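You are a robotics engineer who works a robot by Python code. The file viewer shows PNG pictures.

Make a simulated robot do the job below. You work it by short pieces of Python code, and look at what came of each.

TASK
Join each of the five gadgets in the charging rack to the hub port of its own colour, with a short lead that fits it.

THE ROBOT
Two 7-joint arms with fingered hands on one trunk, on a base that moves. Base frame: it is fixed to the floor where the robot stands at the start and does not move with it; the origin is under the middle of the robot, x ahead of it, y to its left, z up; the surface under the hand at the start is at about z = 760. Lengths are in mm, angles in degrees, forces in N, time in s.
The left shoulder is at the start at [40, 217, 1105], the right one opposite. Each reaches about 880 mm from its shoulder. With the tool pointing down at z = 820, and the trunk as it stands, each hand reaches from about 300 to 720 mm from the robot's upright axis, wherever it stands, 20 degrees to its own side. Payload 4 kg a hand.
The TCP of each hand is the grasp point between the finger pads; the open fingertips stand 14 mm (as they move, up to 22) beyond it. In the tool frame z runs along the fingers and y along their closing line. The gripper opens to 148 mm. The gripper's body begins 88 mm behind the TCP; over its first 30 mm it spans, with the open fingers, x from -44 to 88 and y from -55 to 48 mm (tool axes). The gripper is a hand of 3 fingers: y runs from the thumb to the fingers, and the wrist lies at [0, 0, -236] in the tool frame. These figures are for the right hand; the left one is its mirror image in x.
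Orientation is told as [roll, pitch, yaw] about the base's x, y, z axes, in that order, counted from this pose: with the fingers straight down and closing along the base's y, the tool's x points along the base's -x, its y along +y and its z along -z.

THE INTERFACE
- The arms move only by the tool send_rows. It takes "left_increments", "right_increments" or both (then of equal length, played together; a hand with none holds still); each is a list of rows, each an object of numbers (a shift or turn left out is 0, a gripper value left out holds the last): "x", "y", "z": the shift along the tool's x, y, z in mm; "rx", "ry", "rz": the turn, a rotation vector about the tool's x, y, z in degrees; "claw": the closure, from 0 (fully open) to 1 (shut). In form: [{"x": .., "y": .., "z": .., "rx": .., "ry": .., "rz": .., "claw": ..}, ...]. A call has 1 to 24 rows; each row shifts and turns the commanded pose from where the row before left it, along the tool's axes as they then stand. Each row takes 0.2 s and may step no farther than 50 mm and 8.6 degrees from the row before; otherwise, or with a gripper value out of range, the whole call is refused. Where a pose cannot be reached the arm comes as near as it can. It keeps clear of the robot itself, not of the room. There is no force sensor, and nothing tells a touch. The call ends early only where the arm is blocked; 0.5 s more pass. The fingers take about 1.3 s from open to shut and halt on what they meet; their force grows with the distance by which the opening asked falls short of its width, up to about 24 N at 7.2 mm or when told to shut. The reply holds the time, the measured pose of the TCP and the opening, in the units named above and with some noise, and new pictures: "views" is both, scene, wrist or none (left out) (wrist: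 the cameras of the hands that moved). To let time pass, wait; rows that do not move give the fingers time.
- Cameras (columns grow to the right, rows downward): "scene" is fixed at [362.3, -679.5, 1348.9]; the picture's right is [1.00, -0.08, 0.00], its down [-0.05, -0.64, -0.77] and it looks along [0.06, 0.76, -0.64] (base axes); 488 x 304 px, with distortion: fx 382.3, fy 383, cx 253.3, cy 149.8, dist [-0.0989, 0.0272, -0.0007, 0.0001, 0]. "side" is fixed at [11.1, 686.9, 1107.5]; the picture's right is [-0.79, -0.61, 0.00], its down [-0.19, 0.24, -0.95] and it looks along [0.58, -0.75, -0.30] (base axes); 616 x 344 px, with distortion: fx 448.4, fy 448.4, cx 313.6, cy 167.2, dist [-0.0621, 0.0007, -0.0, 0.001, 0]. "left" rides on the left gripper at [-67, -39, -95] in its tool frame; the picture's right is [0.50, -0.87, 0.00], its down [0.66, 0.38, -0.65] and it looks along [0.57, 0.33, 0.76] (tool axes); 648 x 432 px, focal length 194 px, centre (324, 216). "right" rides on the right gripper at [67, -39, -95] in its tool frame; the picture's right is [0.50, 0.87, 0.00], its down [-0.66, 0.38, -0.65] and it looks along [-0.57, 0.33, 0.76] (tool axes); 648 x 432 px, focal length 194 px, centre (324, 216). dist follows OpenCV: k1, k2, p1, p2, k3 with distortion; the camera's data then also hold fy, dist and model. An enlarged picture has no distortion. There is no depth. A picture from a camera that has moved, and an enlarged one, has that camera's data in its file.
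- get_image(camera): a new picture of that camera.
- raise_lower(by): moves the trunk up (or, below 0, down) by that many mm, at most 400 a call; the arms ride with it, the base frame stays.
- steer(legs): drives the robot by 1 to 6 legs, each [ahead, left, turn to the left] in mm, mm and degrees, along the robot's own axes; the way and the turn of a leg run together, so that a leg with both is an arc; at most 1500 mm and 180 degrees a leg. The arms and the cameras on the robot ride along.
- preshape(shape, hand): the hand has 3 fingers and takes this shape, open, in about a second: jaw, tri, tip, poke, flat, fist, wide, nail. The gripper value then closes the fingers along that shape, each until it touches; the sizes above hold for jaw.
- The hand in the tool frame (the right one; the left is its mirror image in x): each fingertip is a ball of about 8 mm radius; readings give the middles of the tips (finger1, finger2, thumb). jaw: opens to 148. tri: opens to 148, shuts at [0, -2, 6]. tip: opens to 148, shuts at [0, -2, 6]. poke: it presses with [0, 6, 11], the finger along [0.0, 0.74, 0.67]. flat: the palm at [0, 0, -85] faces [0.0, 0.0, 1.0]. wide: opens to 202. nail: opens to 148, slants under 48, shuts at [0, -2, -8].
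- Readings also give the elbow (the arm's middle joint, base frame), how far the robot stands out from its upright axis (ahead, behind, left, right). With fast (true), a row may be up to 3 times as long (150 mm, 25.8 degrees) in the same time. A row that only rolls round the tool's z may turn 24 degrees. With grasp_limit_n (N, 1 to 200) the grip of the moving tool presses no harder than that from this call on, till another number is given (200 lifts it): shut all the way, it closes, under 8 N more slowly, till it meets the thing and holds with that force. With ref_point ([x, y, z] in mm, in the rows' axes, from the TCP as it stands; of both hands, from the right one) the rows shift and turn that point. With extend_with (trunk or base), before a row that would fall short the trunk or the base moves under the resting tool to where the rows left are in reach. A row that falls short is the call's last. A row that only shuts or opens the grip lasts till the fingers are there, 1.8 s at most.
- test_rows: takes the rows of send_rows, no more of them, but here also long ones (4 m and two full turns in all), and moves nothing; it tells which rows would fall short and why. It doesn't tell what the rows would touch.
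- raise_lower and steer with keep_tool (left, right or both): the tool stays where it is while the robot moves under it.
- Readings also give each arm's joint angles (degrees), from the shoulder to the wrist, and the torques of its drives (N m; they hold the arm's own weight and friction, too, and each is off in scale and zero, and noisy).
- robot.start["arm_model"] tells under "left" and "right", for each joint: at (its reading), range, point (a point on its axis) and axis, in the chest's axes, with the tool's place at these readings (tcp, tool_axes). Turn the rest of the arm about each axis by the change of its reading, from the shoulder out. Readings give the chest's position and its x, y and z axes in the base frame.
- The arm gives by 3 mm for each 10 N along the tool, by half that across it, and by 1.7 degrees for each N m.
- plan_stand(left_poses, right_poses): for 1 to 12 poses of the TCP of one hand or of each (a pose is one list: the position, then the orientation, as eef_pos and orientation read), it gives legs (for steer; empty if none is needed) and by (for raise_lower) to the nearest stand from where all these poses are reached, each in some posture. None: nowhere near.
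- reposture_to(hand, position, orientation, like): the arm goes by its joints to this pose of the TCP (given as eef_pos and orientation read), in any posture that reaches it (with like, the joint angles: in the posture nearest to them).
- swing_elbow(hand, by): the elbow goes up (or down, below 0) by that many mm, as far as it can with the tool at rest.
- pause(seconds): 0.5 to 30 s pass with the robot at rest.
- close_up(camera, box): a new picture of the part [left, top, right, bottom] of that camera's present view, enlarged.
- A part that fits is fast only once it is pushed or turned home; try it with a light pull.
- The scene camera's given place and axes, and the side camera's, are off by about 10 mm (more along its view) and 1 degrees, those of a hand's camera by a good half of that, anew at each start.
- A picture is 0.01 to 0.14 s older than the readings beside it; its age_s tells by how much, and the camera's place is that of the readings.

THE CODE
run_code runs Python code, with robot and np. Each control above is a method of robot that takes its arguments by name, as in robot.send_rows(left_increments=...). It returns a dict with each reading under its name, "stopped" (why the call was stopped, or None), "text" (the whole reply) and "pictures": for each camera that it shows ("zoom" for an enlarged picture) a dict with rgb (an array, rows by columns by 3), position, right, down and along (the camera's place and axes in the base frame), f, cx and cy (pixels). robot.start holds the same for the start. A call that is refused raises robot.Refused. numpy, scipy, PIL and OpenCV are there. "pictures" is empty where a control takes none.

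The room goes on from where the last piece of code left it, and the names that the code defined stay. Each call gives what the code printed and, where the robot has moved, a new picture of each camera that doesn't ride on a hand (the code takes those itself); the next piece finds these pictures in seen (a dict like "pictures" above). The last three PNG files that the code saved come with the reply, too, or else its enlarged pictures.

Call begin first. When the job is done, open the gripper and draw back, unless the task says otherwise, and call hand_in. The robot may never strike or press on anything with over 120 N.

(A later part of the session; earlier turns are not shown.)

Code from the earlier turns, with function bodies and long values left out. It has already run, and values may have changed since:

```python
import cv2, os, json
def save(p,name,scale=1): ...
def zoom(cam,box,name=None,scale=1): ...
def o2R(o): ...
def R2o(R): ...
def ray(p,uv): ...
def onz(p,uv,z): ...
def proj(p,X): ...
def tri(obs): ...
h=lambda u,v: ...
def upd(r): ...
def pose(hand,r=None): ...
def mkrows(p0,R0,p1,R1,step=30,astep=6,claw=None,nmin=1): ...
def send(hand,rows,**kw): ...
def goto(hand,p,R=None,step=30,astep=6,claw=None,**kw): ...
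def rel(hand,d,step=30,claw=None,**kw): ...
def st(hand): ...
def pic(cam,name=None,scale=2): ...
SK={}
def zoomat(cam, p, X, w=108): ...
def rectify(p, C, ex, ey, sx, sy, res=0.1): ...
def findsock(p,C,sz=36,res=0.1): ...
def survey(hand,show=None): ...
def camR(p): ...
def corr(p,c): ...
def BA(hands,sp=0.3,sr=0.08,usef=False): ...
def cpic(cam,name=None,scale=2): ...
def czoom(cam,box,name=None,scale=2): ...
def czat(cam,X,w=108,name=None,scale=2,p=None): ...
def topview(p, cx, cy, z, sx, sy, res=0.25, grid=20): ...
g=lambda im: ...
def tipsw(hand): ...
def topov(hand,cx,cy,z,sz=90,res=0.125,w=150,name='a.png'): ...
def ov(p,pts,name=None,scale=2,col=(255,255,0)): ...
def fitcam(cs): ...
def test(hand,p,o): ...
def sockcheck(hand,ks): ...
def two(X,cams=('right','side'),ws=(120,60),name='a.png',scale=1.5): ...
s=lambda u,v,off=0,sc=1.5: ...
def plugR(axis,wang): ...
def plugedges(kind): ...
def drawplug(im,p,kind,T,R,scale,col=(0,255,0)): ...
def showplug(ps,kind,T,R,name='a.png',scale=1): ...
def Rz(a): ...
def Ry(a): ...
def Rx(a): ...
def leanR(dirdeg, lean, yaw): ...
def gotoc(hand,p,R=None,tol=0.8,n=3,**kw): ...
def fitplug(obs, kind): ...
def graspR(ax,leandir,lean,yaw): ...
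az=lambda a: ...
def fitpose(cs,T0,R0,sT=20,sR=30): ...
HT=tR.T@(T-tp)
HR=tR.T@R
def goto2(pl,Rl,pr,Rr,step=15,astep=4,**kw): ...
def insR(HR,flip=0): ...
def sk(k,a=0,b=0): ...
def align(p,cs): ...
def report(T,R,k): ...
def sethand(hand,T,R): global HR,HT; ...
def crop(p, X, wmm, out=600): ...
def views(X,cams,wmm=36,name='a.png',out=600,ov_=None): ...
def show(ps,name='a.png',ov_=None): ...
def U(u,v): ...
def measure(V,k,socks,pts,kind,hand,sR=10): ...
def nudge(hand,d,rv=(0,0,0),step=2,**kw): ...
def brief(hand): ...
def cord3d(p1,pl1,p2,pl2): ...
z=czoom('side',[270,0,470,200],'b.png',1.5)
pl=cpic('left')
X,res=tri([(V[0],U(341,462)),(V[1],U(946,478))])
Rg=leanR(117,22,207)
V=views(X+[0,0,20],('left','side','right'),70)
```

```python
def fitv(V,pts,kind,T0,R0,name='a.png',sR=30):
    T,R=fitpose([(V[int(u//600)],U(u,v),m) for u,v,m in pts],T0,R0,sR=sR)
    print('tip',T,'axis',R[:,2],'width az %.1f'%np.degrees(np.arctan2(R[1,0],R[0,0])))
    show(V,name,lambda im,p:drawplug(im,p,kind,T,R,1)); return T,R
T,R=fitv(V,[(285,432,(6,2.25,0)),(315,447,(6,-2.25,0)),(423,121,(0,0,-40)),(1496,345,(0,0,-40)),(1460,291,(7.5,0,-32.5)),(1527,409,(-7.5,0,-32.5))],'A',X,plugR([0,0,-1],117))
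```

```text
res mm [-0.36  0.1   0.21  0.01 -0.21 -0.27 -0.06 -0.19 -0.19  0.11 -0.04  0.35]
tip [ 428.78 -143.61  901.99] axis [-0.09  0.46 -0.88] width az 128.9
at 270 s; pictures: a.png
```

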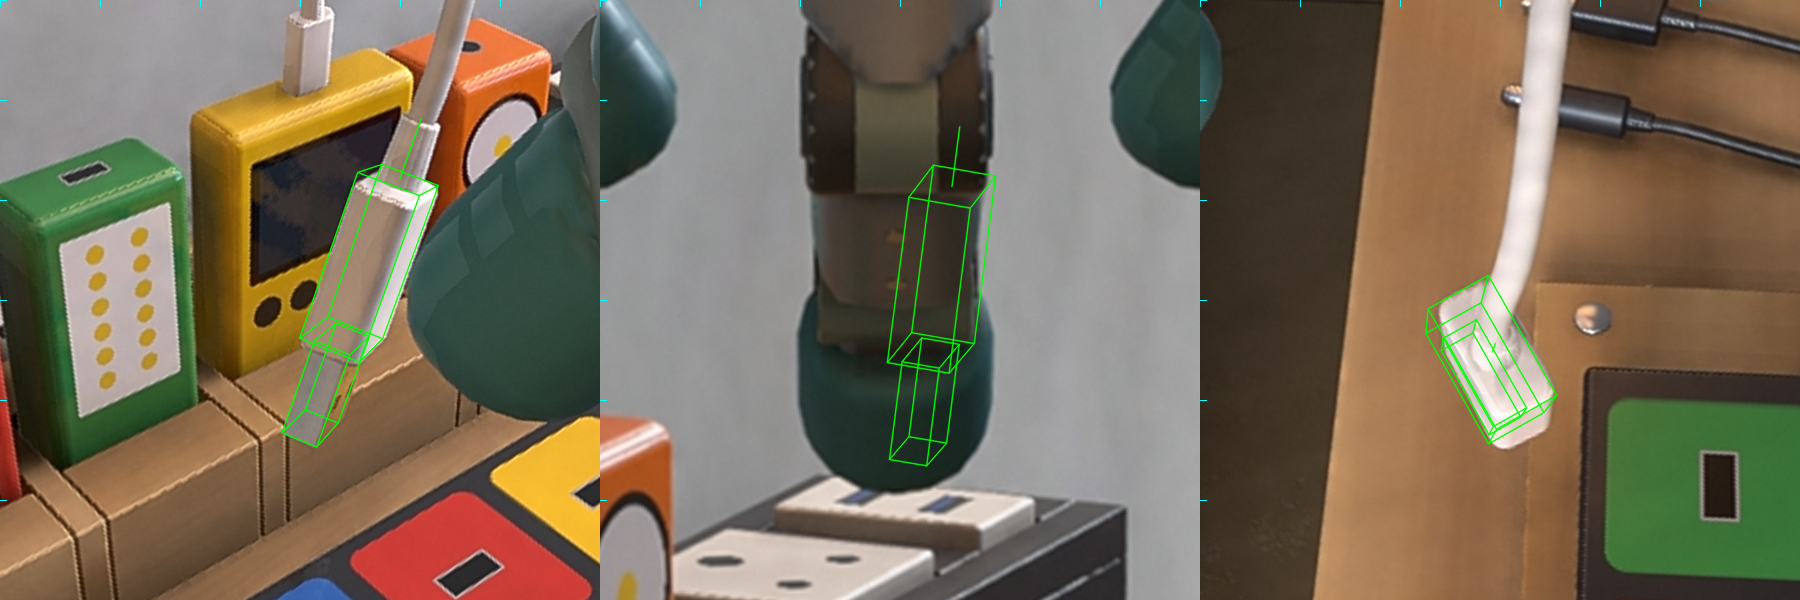

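```python
T,R=fitv(V,[(285,432,(6,2.25,0)),(315,447,(6,-2.25,0)),(423,121,(0,0,-40)),(1496,345,(0,0,-40)),(1460,291,(7.5,0,-32.5)),(1527,409,(-7.5,0,-32.5)),(1524,440,(-7.5,0,-12)),(333,356,(7.5,0,-12))],'A',X,plugR([0,0,-1],117),name='b.png')
goto('left',[440,-40,960],leanR(100,15,190),step=15); upd(robot.swing_elbow(hand='left',by=100))
W=views(T+[10,-15,90],('left','side','right'),220)
```

```text
res mm [-0.12  0.06  0.4  -0.04 -0.32  0.06 -0.27 -0.39 -0.16  0.41  0.07  0.45 -0.07 -0.2  -0.4  -0.31]
tip [ 430.15 -144.97  900.86] axis [-0.05  0.42 -0.91] width az 128.3
at 273 s; pictures: scene, side, b.png, a.png
```

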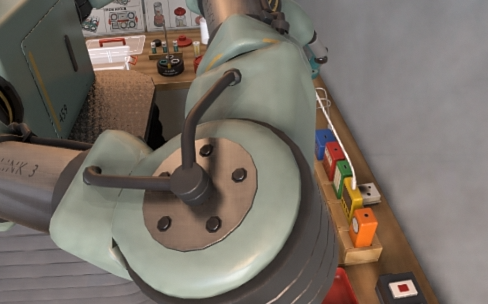

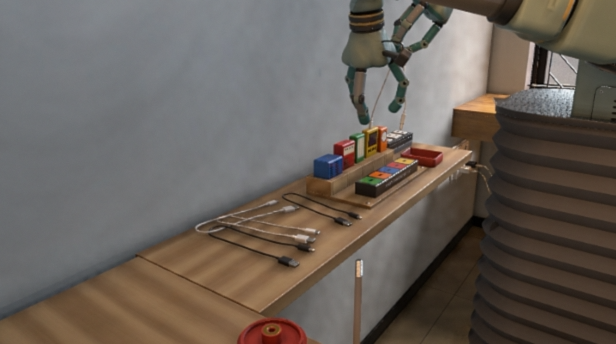

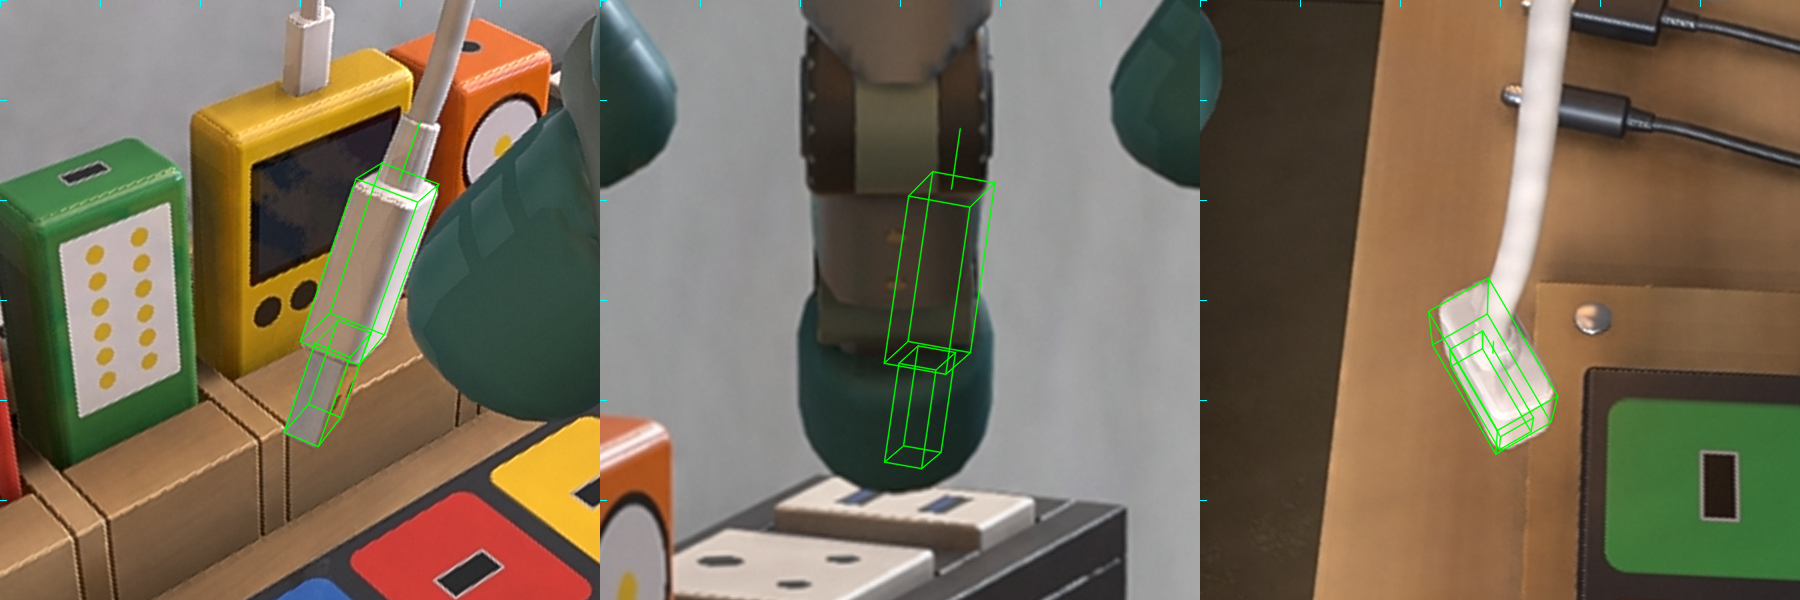

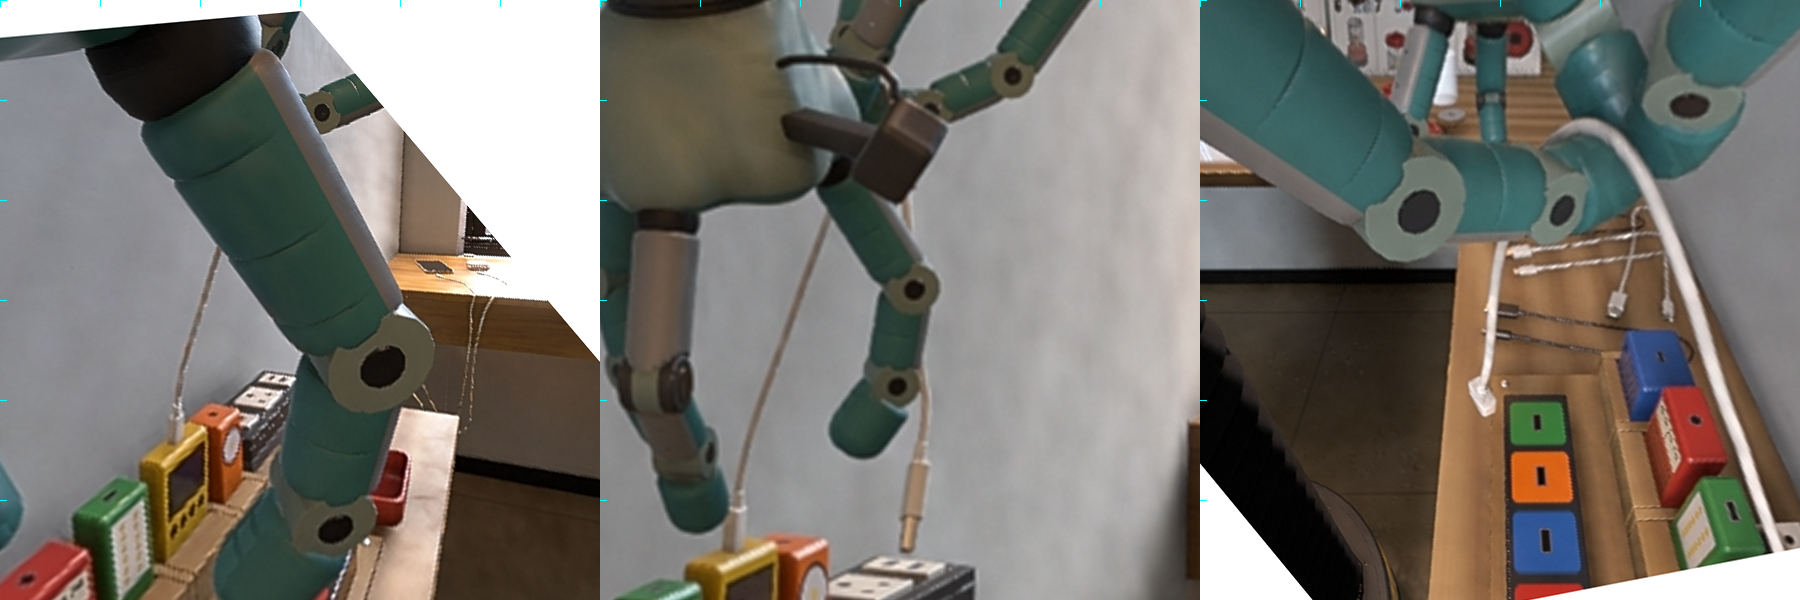

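```python
Rg=leanR(120,16,208); e=Rg@np.array([0,-1.,0]); Pn=T-27.5*R[:,2]; G=Pn+6.5*e-6*Rg[:,2]; print(G,e)
print(test('left',G+45*az(120),Rg)['text'][:200])
send('left',[{'claw':0.68}])
goto('left',G+45*az(120),Rg,step=12); gotoc('left',G,Rg,step=5); upd(robot.pause(seconds=1)); st('left')
def drawtips(im,p,hand):
    for t in tipsw(hand):
        uv=proj(p,t); cv2.circle(im,(int(uv[0]),int(uv[1])),int(8*p['f']/np.linalg.norm(t-p['position'])),(255,255,0),1)
V=views(T-22*R[:,2],('left','side','right'),70,ov_=lambda im,p:drawplug(im,p,'A',T,R,1))
```

```text
[ 427.87 -149.57  929.75] [-0.45  0.85 -0.28]
every row is in reach
left fingertips at the last pose, as now bent (base frame): [[388.0, -145.0, 930.0], [444.0, -115.0, 930.0], [390.0, -81.0, 914.0]]
left t 281.4 pos [427.1, -149.3, 927.9] ori [16.0, 0.9, -151.7] w 45.4 tips [[-26.9, 14.9, 6.3], [27.1, 16.0, 6.7], [-0.4, -32.0, 5.9]] 
   q [82.1, 21.3, -69.4, 118.8, -138.1, 118.5, 172.4] tau [13.91, 1.64, 6.8, -0.35, 0.01, 0.05, -0.03] elb [391.5, 170.2, 1066.6]
at 281 s; pictures: scene, side, a.png
```

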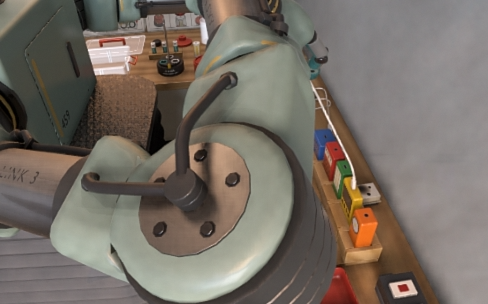

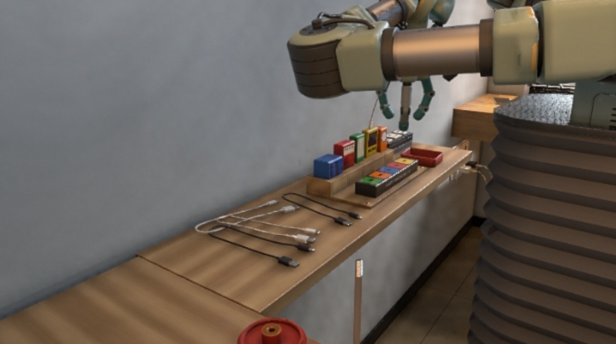

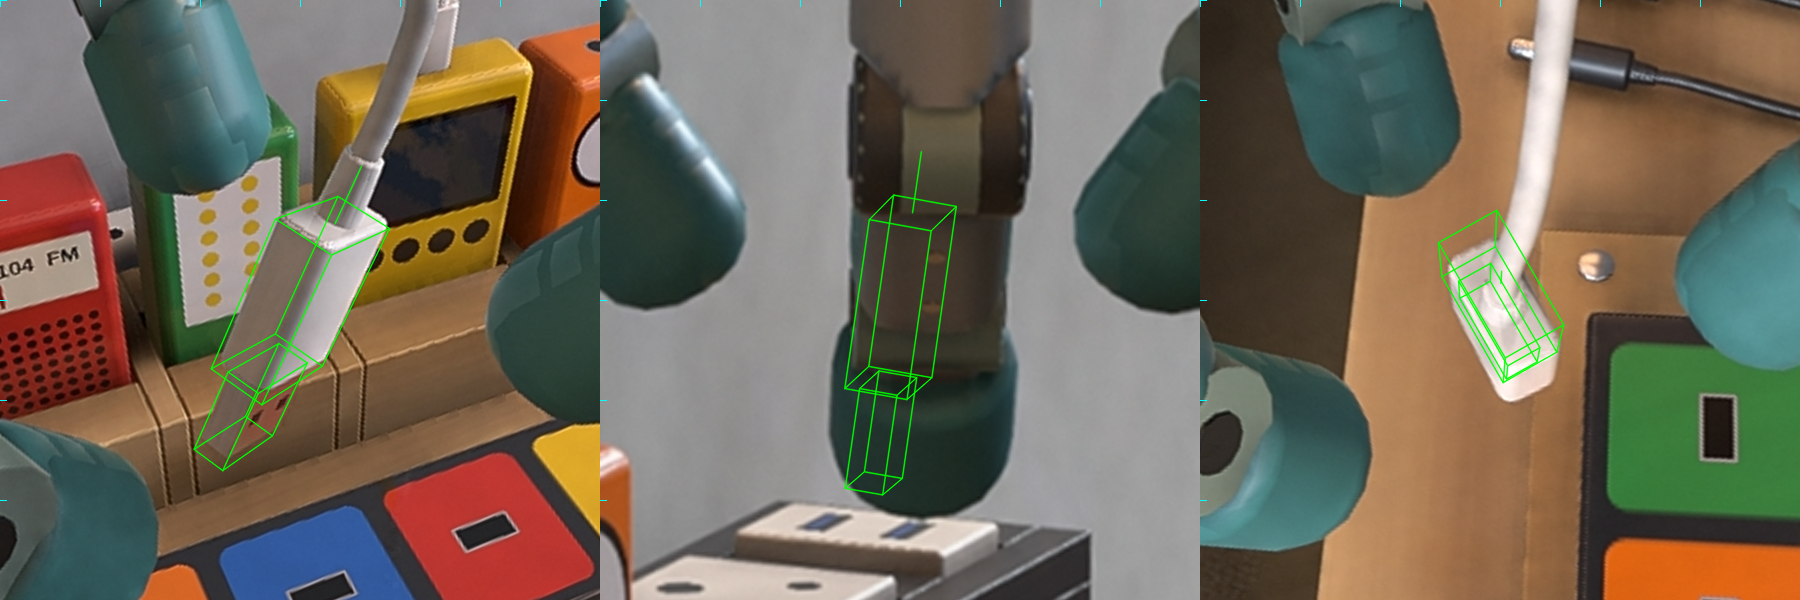

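```python
rel('left',[1.5,-1.0,1.5])
send('left',[{'claw':0.72},{'claw':0.75},{'claw':0.78},{'claw':0.80}]); upd(robot.pause(seconds=0.7))
send('left',[{'claw':1.0}],grasp_limit_n=3); upd(robot.pause(seconds=1)); st('left')
V=views(T-22*R[:,2],('left','side','right'),70,'a.png',out=500)
send('left',[{'claw':1.0},{},{}],grasp_limit_n=8); send('left',[{'claw':1.0},{},{}],grasp_limit_n=16); st('left')
V=views(T-22*R[:,2],('left','side','right'),70,'b.png')
```

```text
left t 287.4 pos [429.1, -148.4, 929.8] ori [16.0, 0.9, -151.8] w 2.5 tips [[-9.2, 3.6, 5.4], [9.5, 3.8, 5.7], [-0.5, -8.2, 4.9]] 
   q [82.3, 21.2, -69.3, 118.5, -137.9, 118.6, 172.2] tau [13.94, 1.62, 6.95, 0.02, 0.02, 0.03, -0.07] elb [387.1, 168.6, 1068.0]
left t 289.1 pos [429.1, -148.4, 929.8] ori [16.0, 0.9, -151.8] w 2.2 tips [[-8.1, 1.8, 5.8], [9.1, 2.8, 6.2], [-0.5, -6.0, 4.2]] 
   q [82.3, 21.2, -69.3, 118.5, -137.9, 118.6, 172.2] tau [13.73, 1.48, 6.62, -0.34, -0.01, 0.02, -0.06] elb [387.1, 168.6, 1068.0]
at 289 s; pictures: scene, side, a.png, b.png
```

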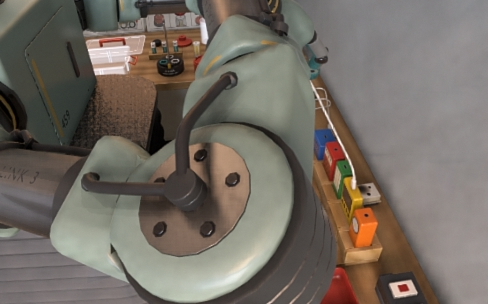

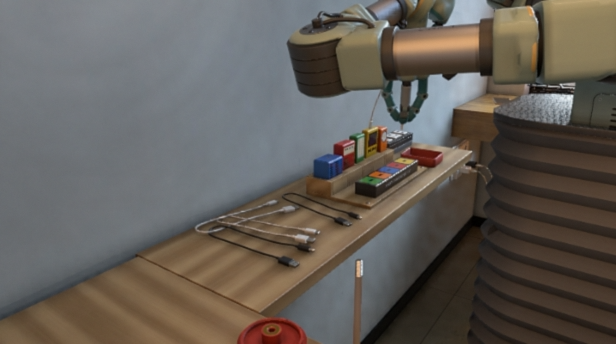

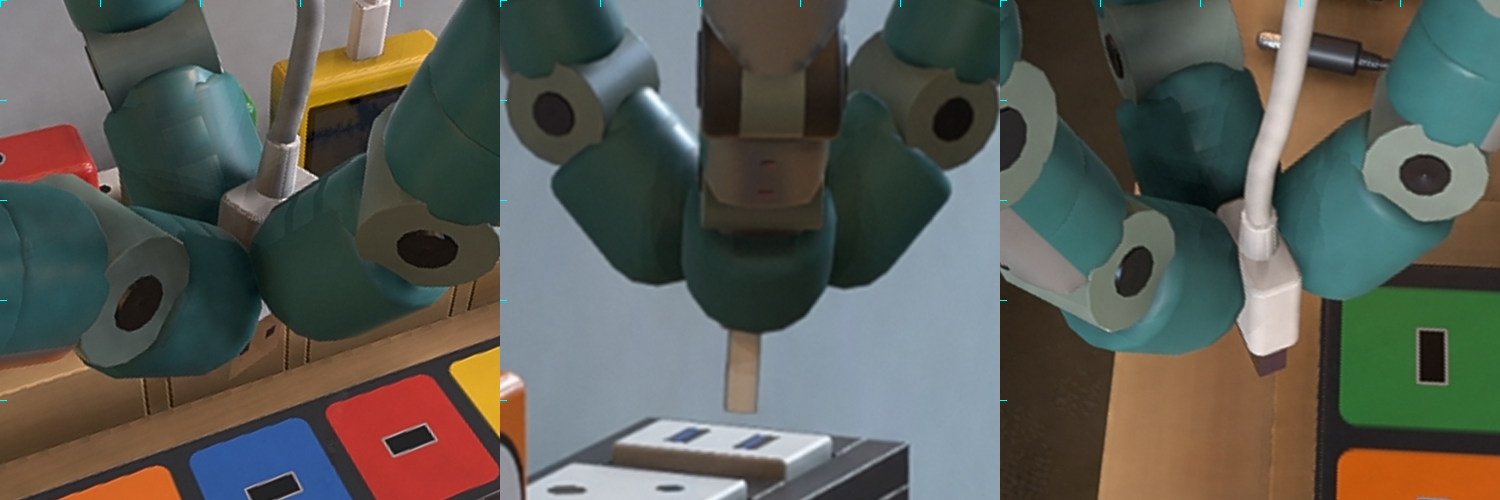

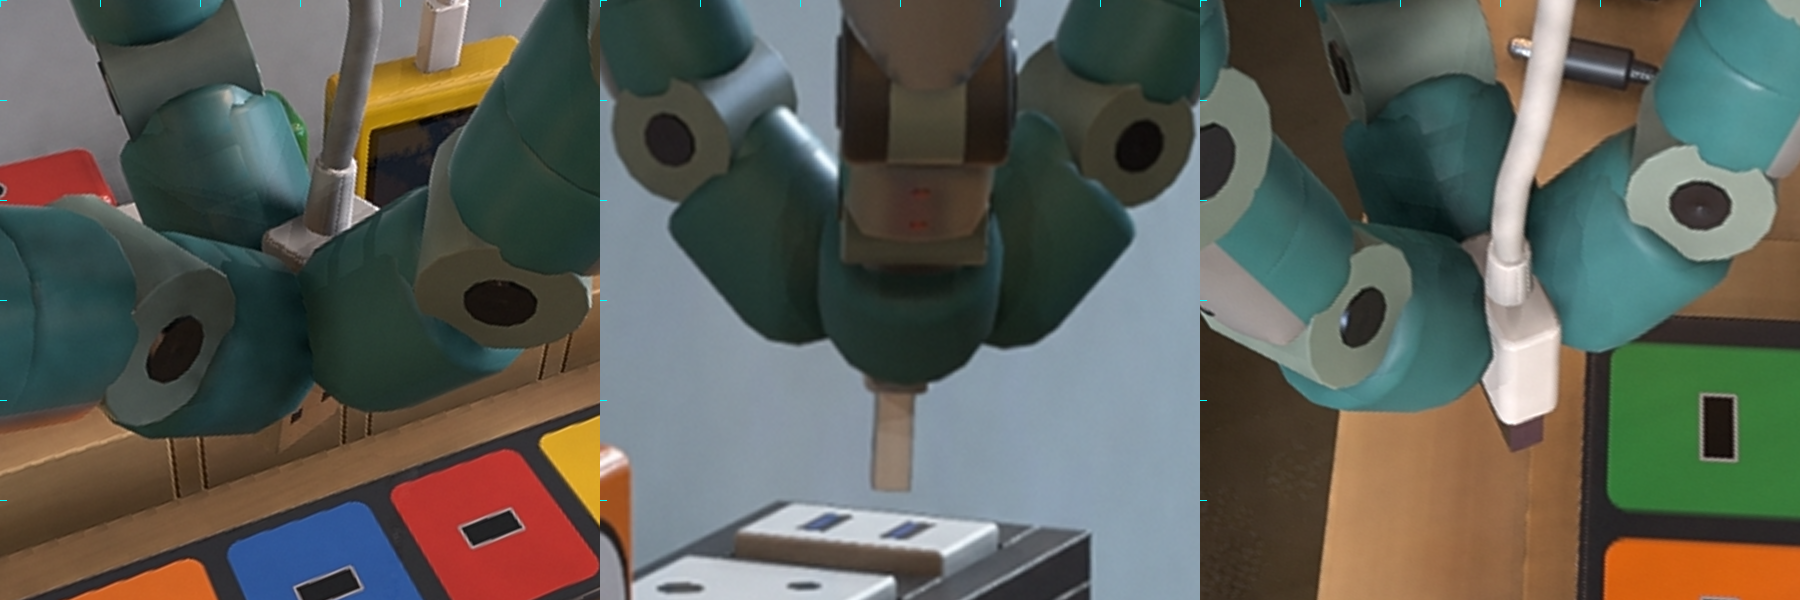

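```python
T,R=fitv(V,[(871,490,(6,2.25,0)),(911,491,(6,-2.25,0)),(338,163,(0,0,-40)),(1508,257,(0,0,-40)),(1527,446,(-6,0,0)),(1527,340,(-7.5,0,-32.5)),(1532,421,(-7.5,0,-12)),(896,388,(7.5,0,-12))],'A',T,plugR([0,0,-1],117))
sethand('left',T,R); print('body centre',HT-22*HR[:,2])
```

```text
res mm [ 0.01  0.04 -0.16  0.18  0.63 -0.17 -0.04 -0.58 -0.11  0.21  0.41  0.14 -0.19 -0.32 -0.03  0.28]
tip [ 432.66 -154.64  898.32] axis [-0.    0.13 -0.99] width az 115.3
in hand [-0.31 -1.77 32.24] axis [ 0.04 -0.38  0.92] width az -86.7
body centre [-1.26  6.66 11.94]
at 289 s; pictures: a.png
```

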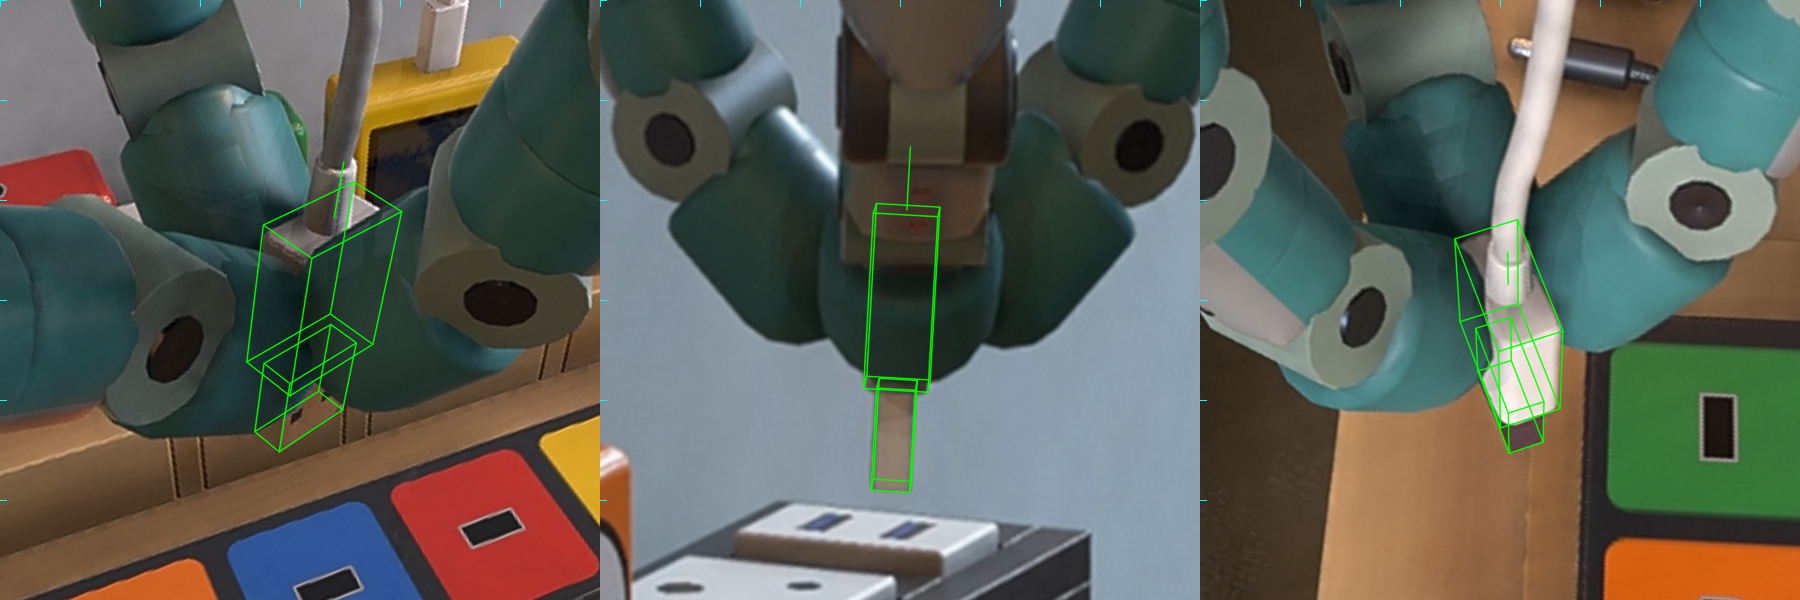

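```python
send('left',[{'claw':0.9},{'claw':0.85},{'claw':0.8},{'claw':0.75}]); upd(robot.pause(seconds=2)); st('left')
V=views(T-22*R[:,2],('left','side','right'),70,'a.png',ov_=lambda im,p:drawplug(im,p,'A',T,R,1))
```

```text
left t 293.3 pos [429.1, -148.4, 929.8] ori [16.0, 0.9, -151.8] w 37.4 tips [[-22.5, 12.9, 5.5], [23.2, 13.2, 6.6], [0.9, -26.6, 6.1]] 
   q [82.3, 21.2, -69.3, 118.5, -137.9, 118.6, 172.2] tau [13.85, 1.41, 6.74, -0.08, 0.0, 0.08, -0.01] elb [387.1, 168.6, 1068.0]
at 293 s; pictures: scene, side, a.png
```

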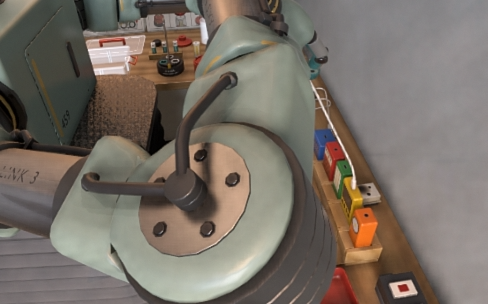

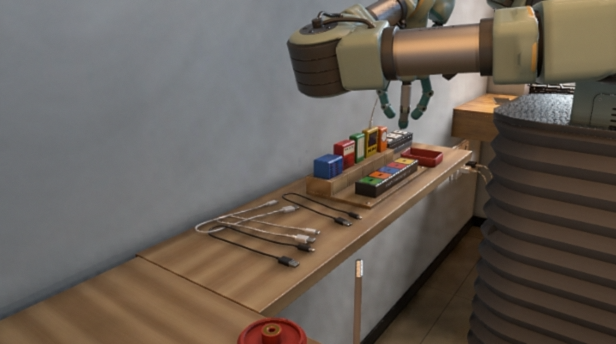

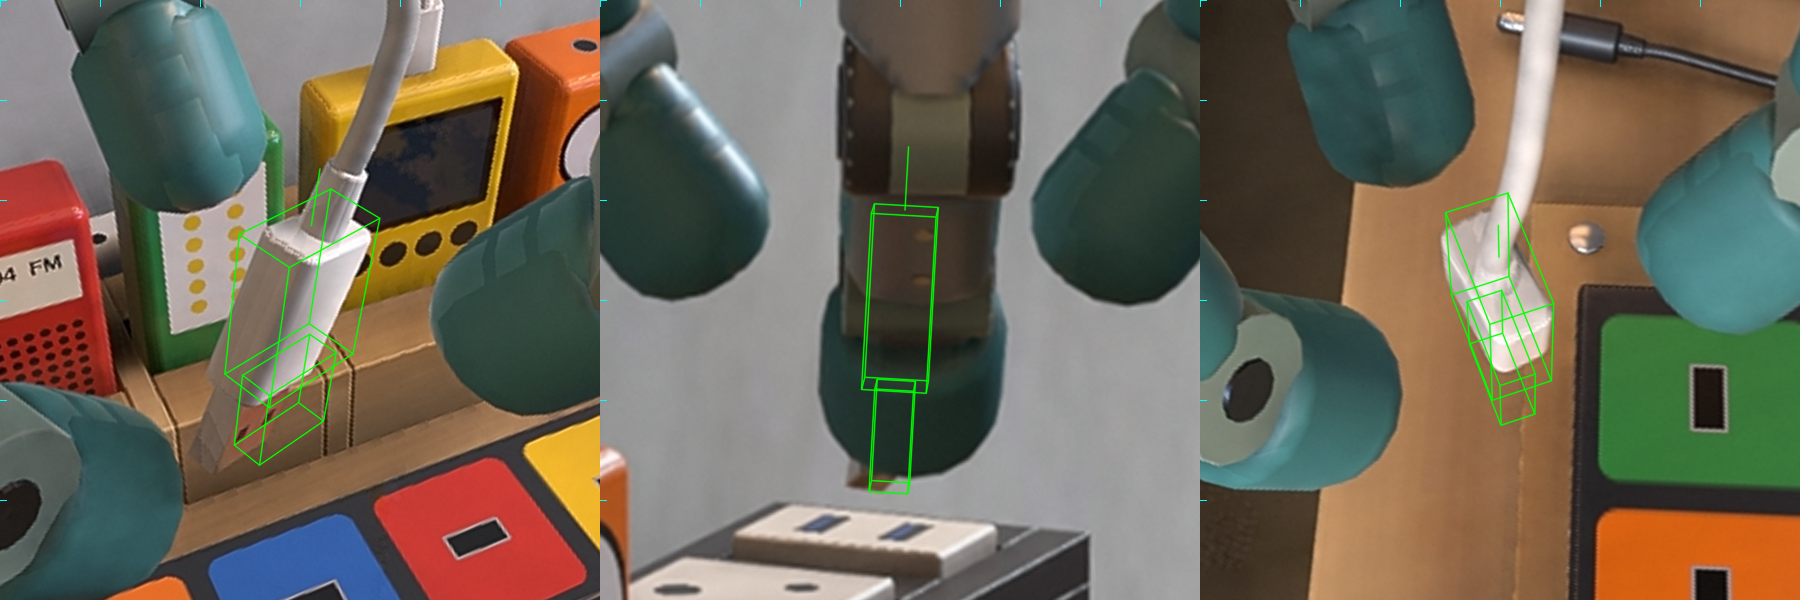

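```python
T,R=fitv(V,[(188,455,(6,2.25,0)),(214,474,(6,-2.25,0)),(349,172,(0,0,-40)),(1496,268,(0,0,-40)),(1528,340,(-7.5,0,-32.5)),(1524,367,(-7.5,0,-12)),(848,484,(6,2.25,0)),(883,491,(6,-2.25,0))],'A',T,plugR([0,0.4,-1],125),name='b.png')
Rg=leanR(105,15,186); Pn=T-24.0*R[:,2]; G=Pn-6*Rg[:,2]; print(G)
gotoc('left',G,Rg,step=2,astep=3); upd(robot.pause(seconds=1)); st('left')
V=views(T-22*R[:,2],('left','side','right'),70,'a.png',ov_=lambda im,p:drawplug(im,p,'A',T,R,1))
```

```text
res mm [-0.19 -0.48 -0.24 -0.02  0.07  0.51  0.35 -0.27 -0.2   0.02  0.31  0.27  0.17  0.01  0.57 -0.07]
tip [ 432.28 -147.76  898.91] axis [-0.02  0.39 -0.92] width az 119.9
[ 432.43 -155.71  926.76]
left t 298.1 pos [432.2, -156.3, 926.7] ori [14.7, 2.3, -173.6] w 37.5 tips [[-22.5, 12.9, 5.5], [23.2, 13.2, 6.6], [0.9, -26.6, 6.1]] 
   q [84.1, 21.0, -71.7, 113.6, -130.6, 113.6, 150.0] tau [14.07, 1.5, 7.13, -0.1, 0.11, 0.03, -0.07] elb [394.3, 169.9, 1076.6]
at 298 s; pictures: scene, side, b.png, a.png
```

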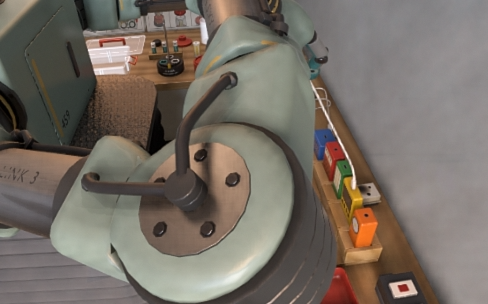

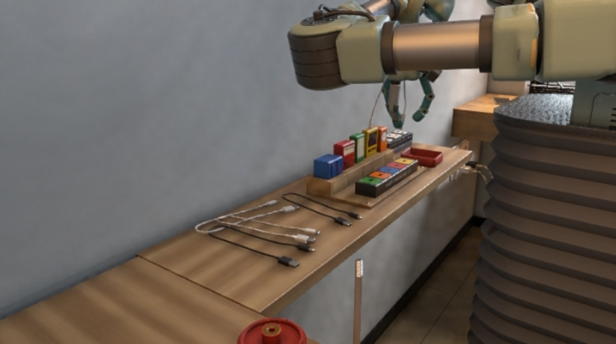

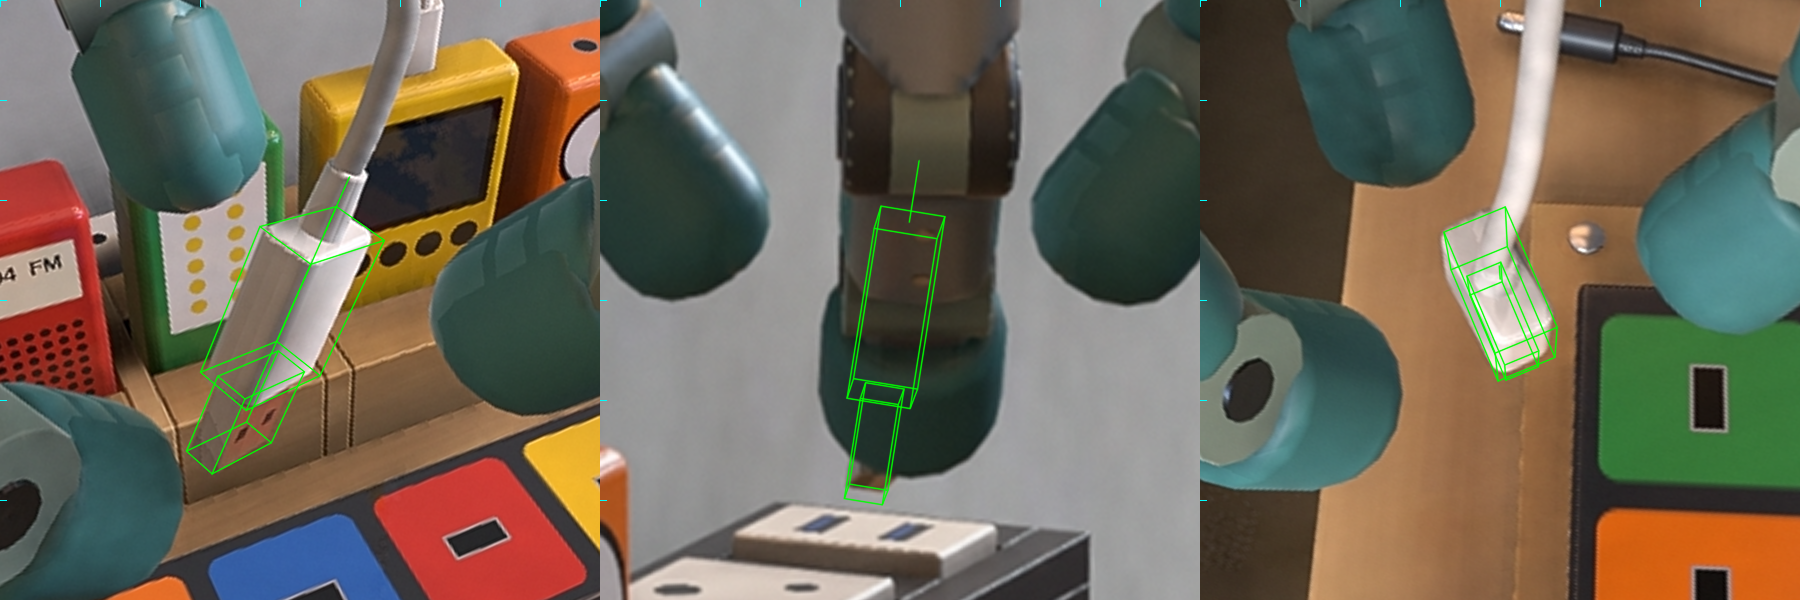

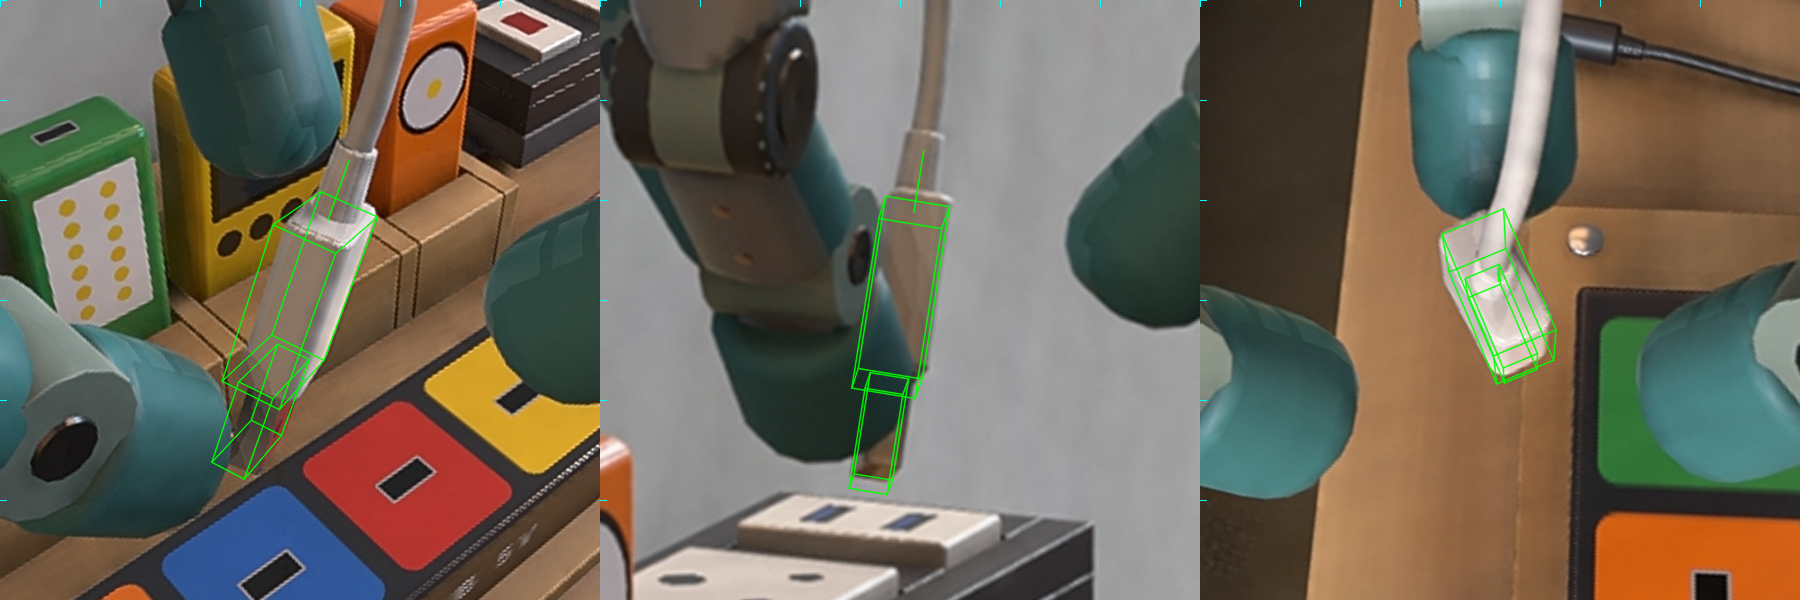

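```python
rel('left',[0,-1.0,2.2])
send('left',[{'claw':0.77},{'claw':0.79}]); upd(robot.pause(seconds=0.7))
send('left',[{'claw':1.0}],grasp_limit_n=3); upd(robot.pause(seconds=1)); st('left')
V=views(T-22*R[:,2],('left','side','right'),70,'a.png',out=500)
send('left',[{'claw':1.0},{},{}],grasp_limit_n=8); st('left')
V=views(T-22*R[:,2],('left','side','right'),70,'b.png')
```

```text
left t 302.7 pos [433.4, -156.6, 931.2] ori [14.7, 2.3, -173.5] w 4.7 tips [[-10.0, 5.8, 6.0], [9.7, 5.5, 5.7], [0.3, -10.3, 4.9]] 
   q [84.3, 20.9, -71.6, 113.5, -130.4, 113.7, 149.9] tau [14.52, 1.53, 6.9, -0.23, 0.12, 0.03, -0.05] elb [391.7, 165.5, 1077.4]
left t 303.4 pos [433.4, -156.6, 931.1] ori [14.7, 2.3, -173.5] w 3.9 tips [[-10.0, 5.8, 6.0], [8.9, 5.1, 5.9], [-0.3, -7.9, 5.1]] 
   q [84.3, 20.9, -71.6, 113.5, -130.5, 113.7, 149.9] tau [14.54, 1.59, 6.99, -0.13, 0.12, 0.02, -0.07] elb [391.7, 165.5, 1077.4]
at 303 s; pictures: scene, side, a.png, b.png
```

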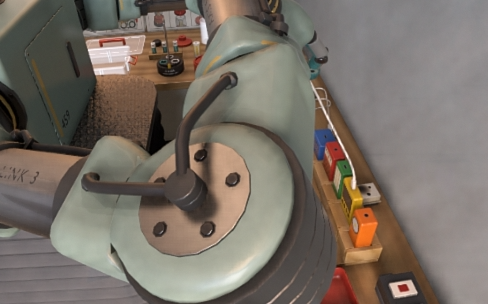

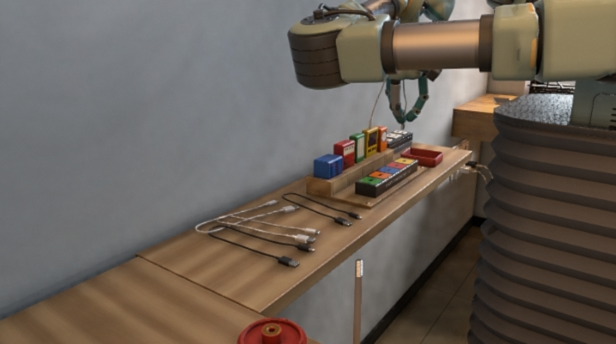

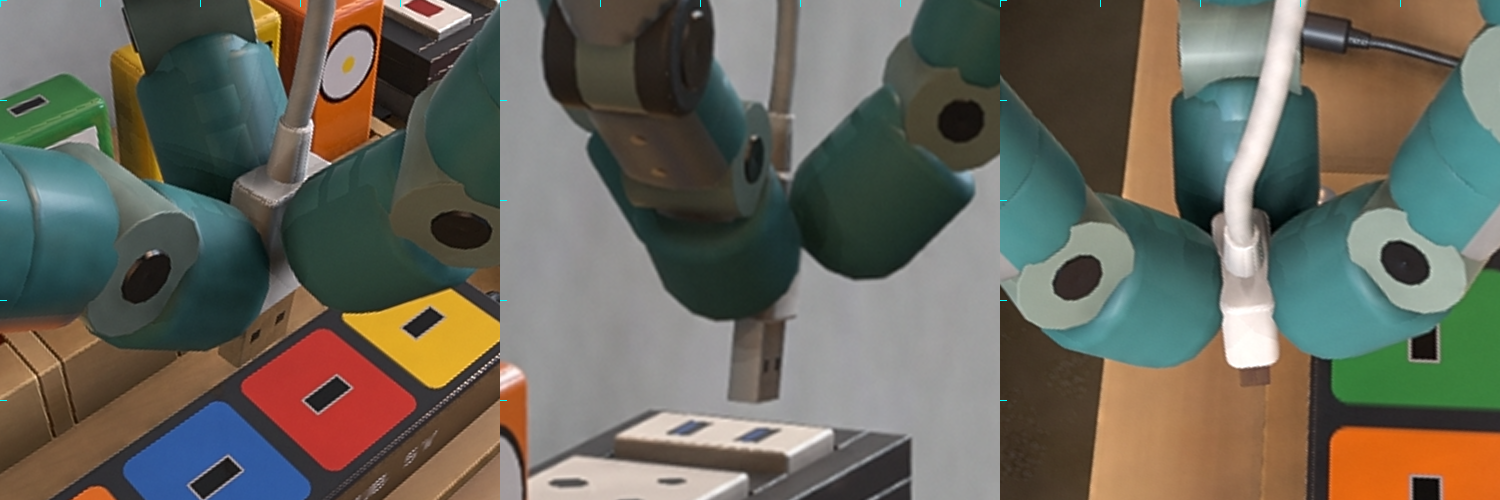

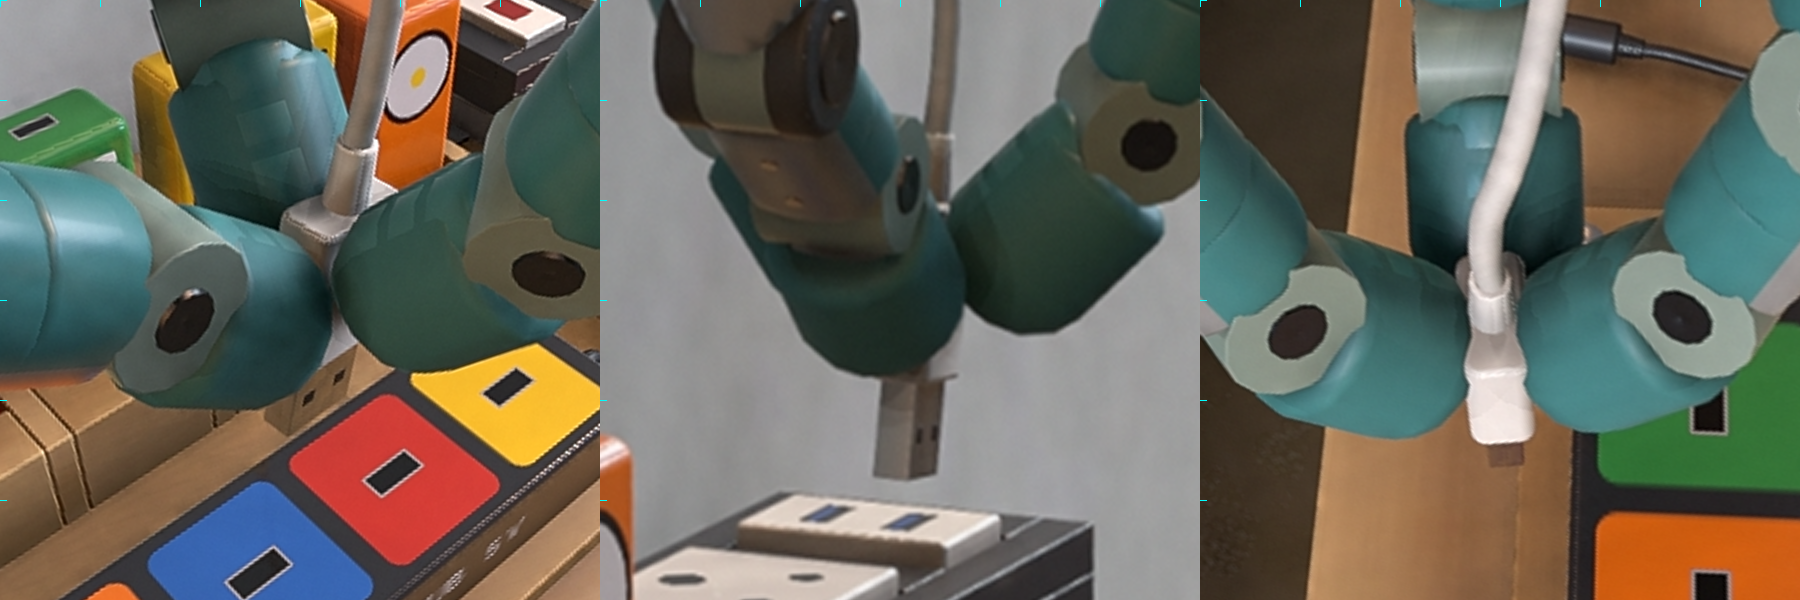

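```python
T,R=fitv(V,[(873,476,(6,2.25,0)),(907,479,(6,-2.25,0)),(937,475,(-6,-2.25,0)),(358,146,(0,0,-40)),(1490,287,(0,0,-40)),(1506,464,(-6,0,0)),(1497,374,(-7.5,0,-32.5)),(1503,441,(-7.5,0,-12)),(289,435,(6,-2.25,0)),(266,421,(6,2.25,0)),(940,133,(0,0,-40))],'A',T,plugR([0,0.1,-1],100))
sethand('left',T,R); print('body centre',HT-22*HR[:,2]); print('pinch in plug frame',HR.T@(np.array([0,5.3,5.8])-HT))
```

```text
res mm [-0.4   0.04 -0.13  0.19  0.15  0.18  1.16 -0.16  0.31 -0.57  0.   -0.34  0.09 -0.08  0.06 -0.24  0.49  0.29  0.28 -0.47 -0.5   0.55]
tip [ 433.56 -159.05  897.39] axis [ 0.02  0.18 -0.98] width az 97.6
in hand [-1.47 -6.18 33.2 ] axis [-0.   -0.42  0.91] width az -90.7
body centre [-1.38  3.02 13.21]
pinch in plug frame [  1.02   1.36 -29.69]
at 303 s; pictures: a.png
```

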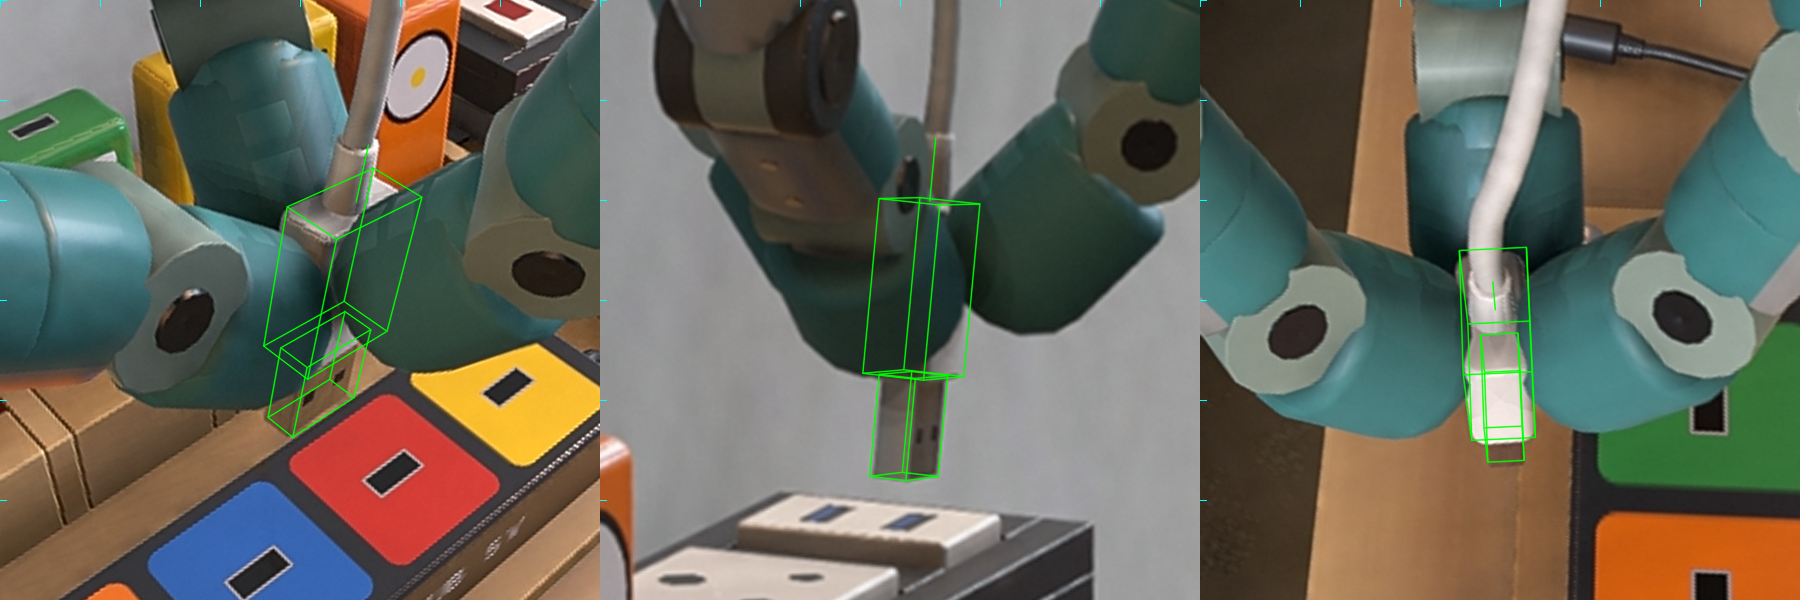

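```python
HT[0]+=0.7
Ri=insR(HR); print(R2o(Ri)); tgt=SK['hY']+[0,0,35]-Ri@HT; print(tgt,test('left',tgt,Ri)['text'][:150])
Rh=leanR(235,35,60)
goto2(tgt,Ri,[465,-335,985],Rh,step=8,astep=3); st('left')
gotoc('left',SK['hY']+[0,0,6]-Ri@HT,Ri,step=6); st('left')
V=views(SK['hY']+[0,0,16],('left','side','right'),60)
```

```text
[  24.73    0.24 -177.9 ]
[ 473.89 -250.89  864.07] left hand would fall short: row 1, 2 (row 1: the arm would meet the other arm; short by 37.0 mm and 4.0 degrees; the last pose is in reach with the tr
left t 309.0 pos [473.3, -251.8, 862.3] ori [24.5, 0.2, -178.4] w 3.9 tips [[-9.4, 5.4, 6.2], [8.9, 5.1, 5.9], [0.4, -9.5, 5.2]] 
   q [73.2, 11.2, -71.2, 96.6, -132.7, 98.8, 142.1] tau [15.18, 0.57, 7.15, 1.15, 0.15, 0.0, -0.07] elb [392.0, 106.2, 1009.8]
left t 312.2 pos [473.8, -251.3, 835.0] ori [25.0, -0.1, -178.3] w 4.4 tips [[-9.7, 6.2, 5.7], [8.2, 5.5, 5.3], [0.2, -8.3, 5.4]] 
   q [70.2, 11.5, -72.0, 95.8, -133.8, 96.3, 141.5] tau [13.97, 2.09, 6.34, 0.98, 0.03, 0.22, -0.01] elb [386.8, 105.8, 989.7]
at 312 s; pictures: scene, side, a.png
```

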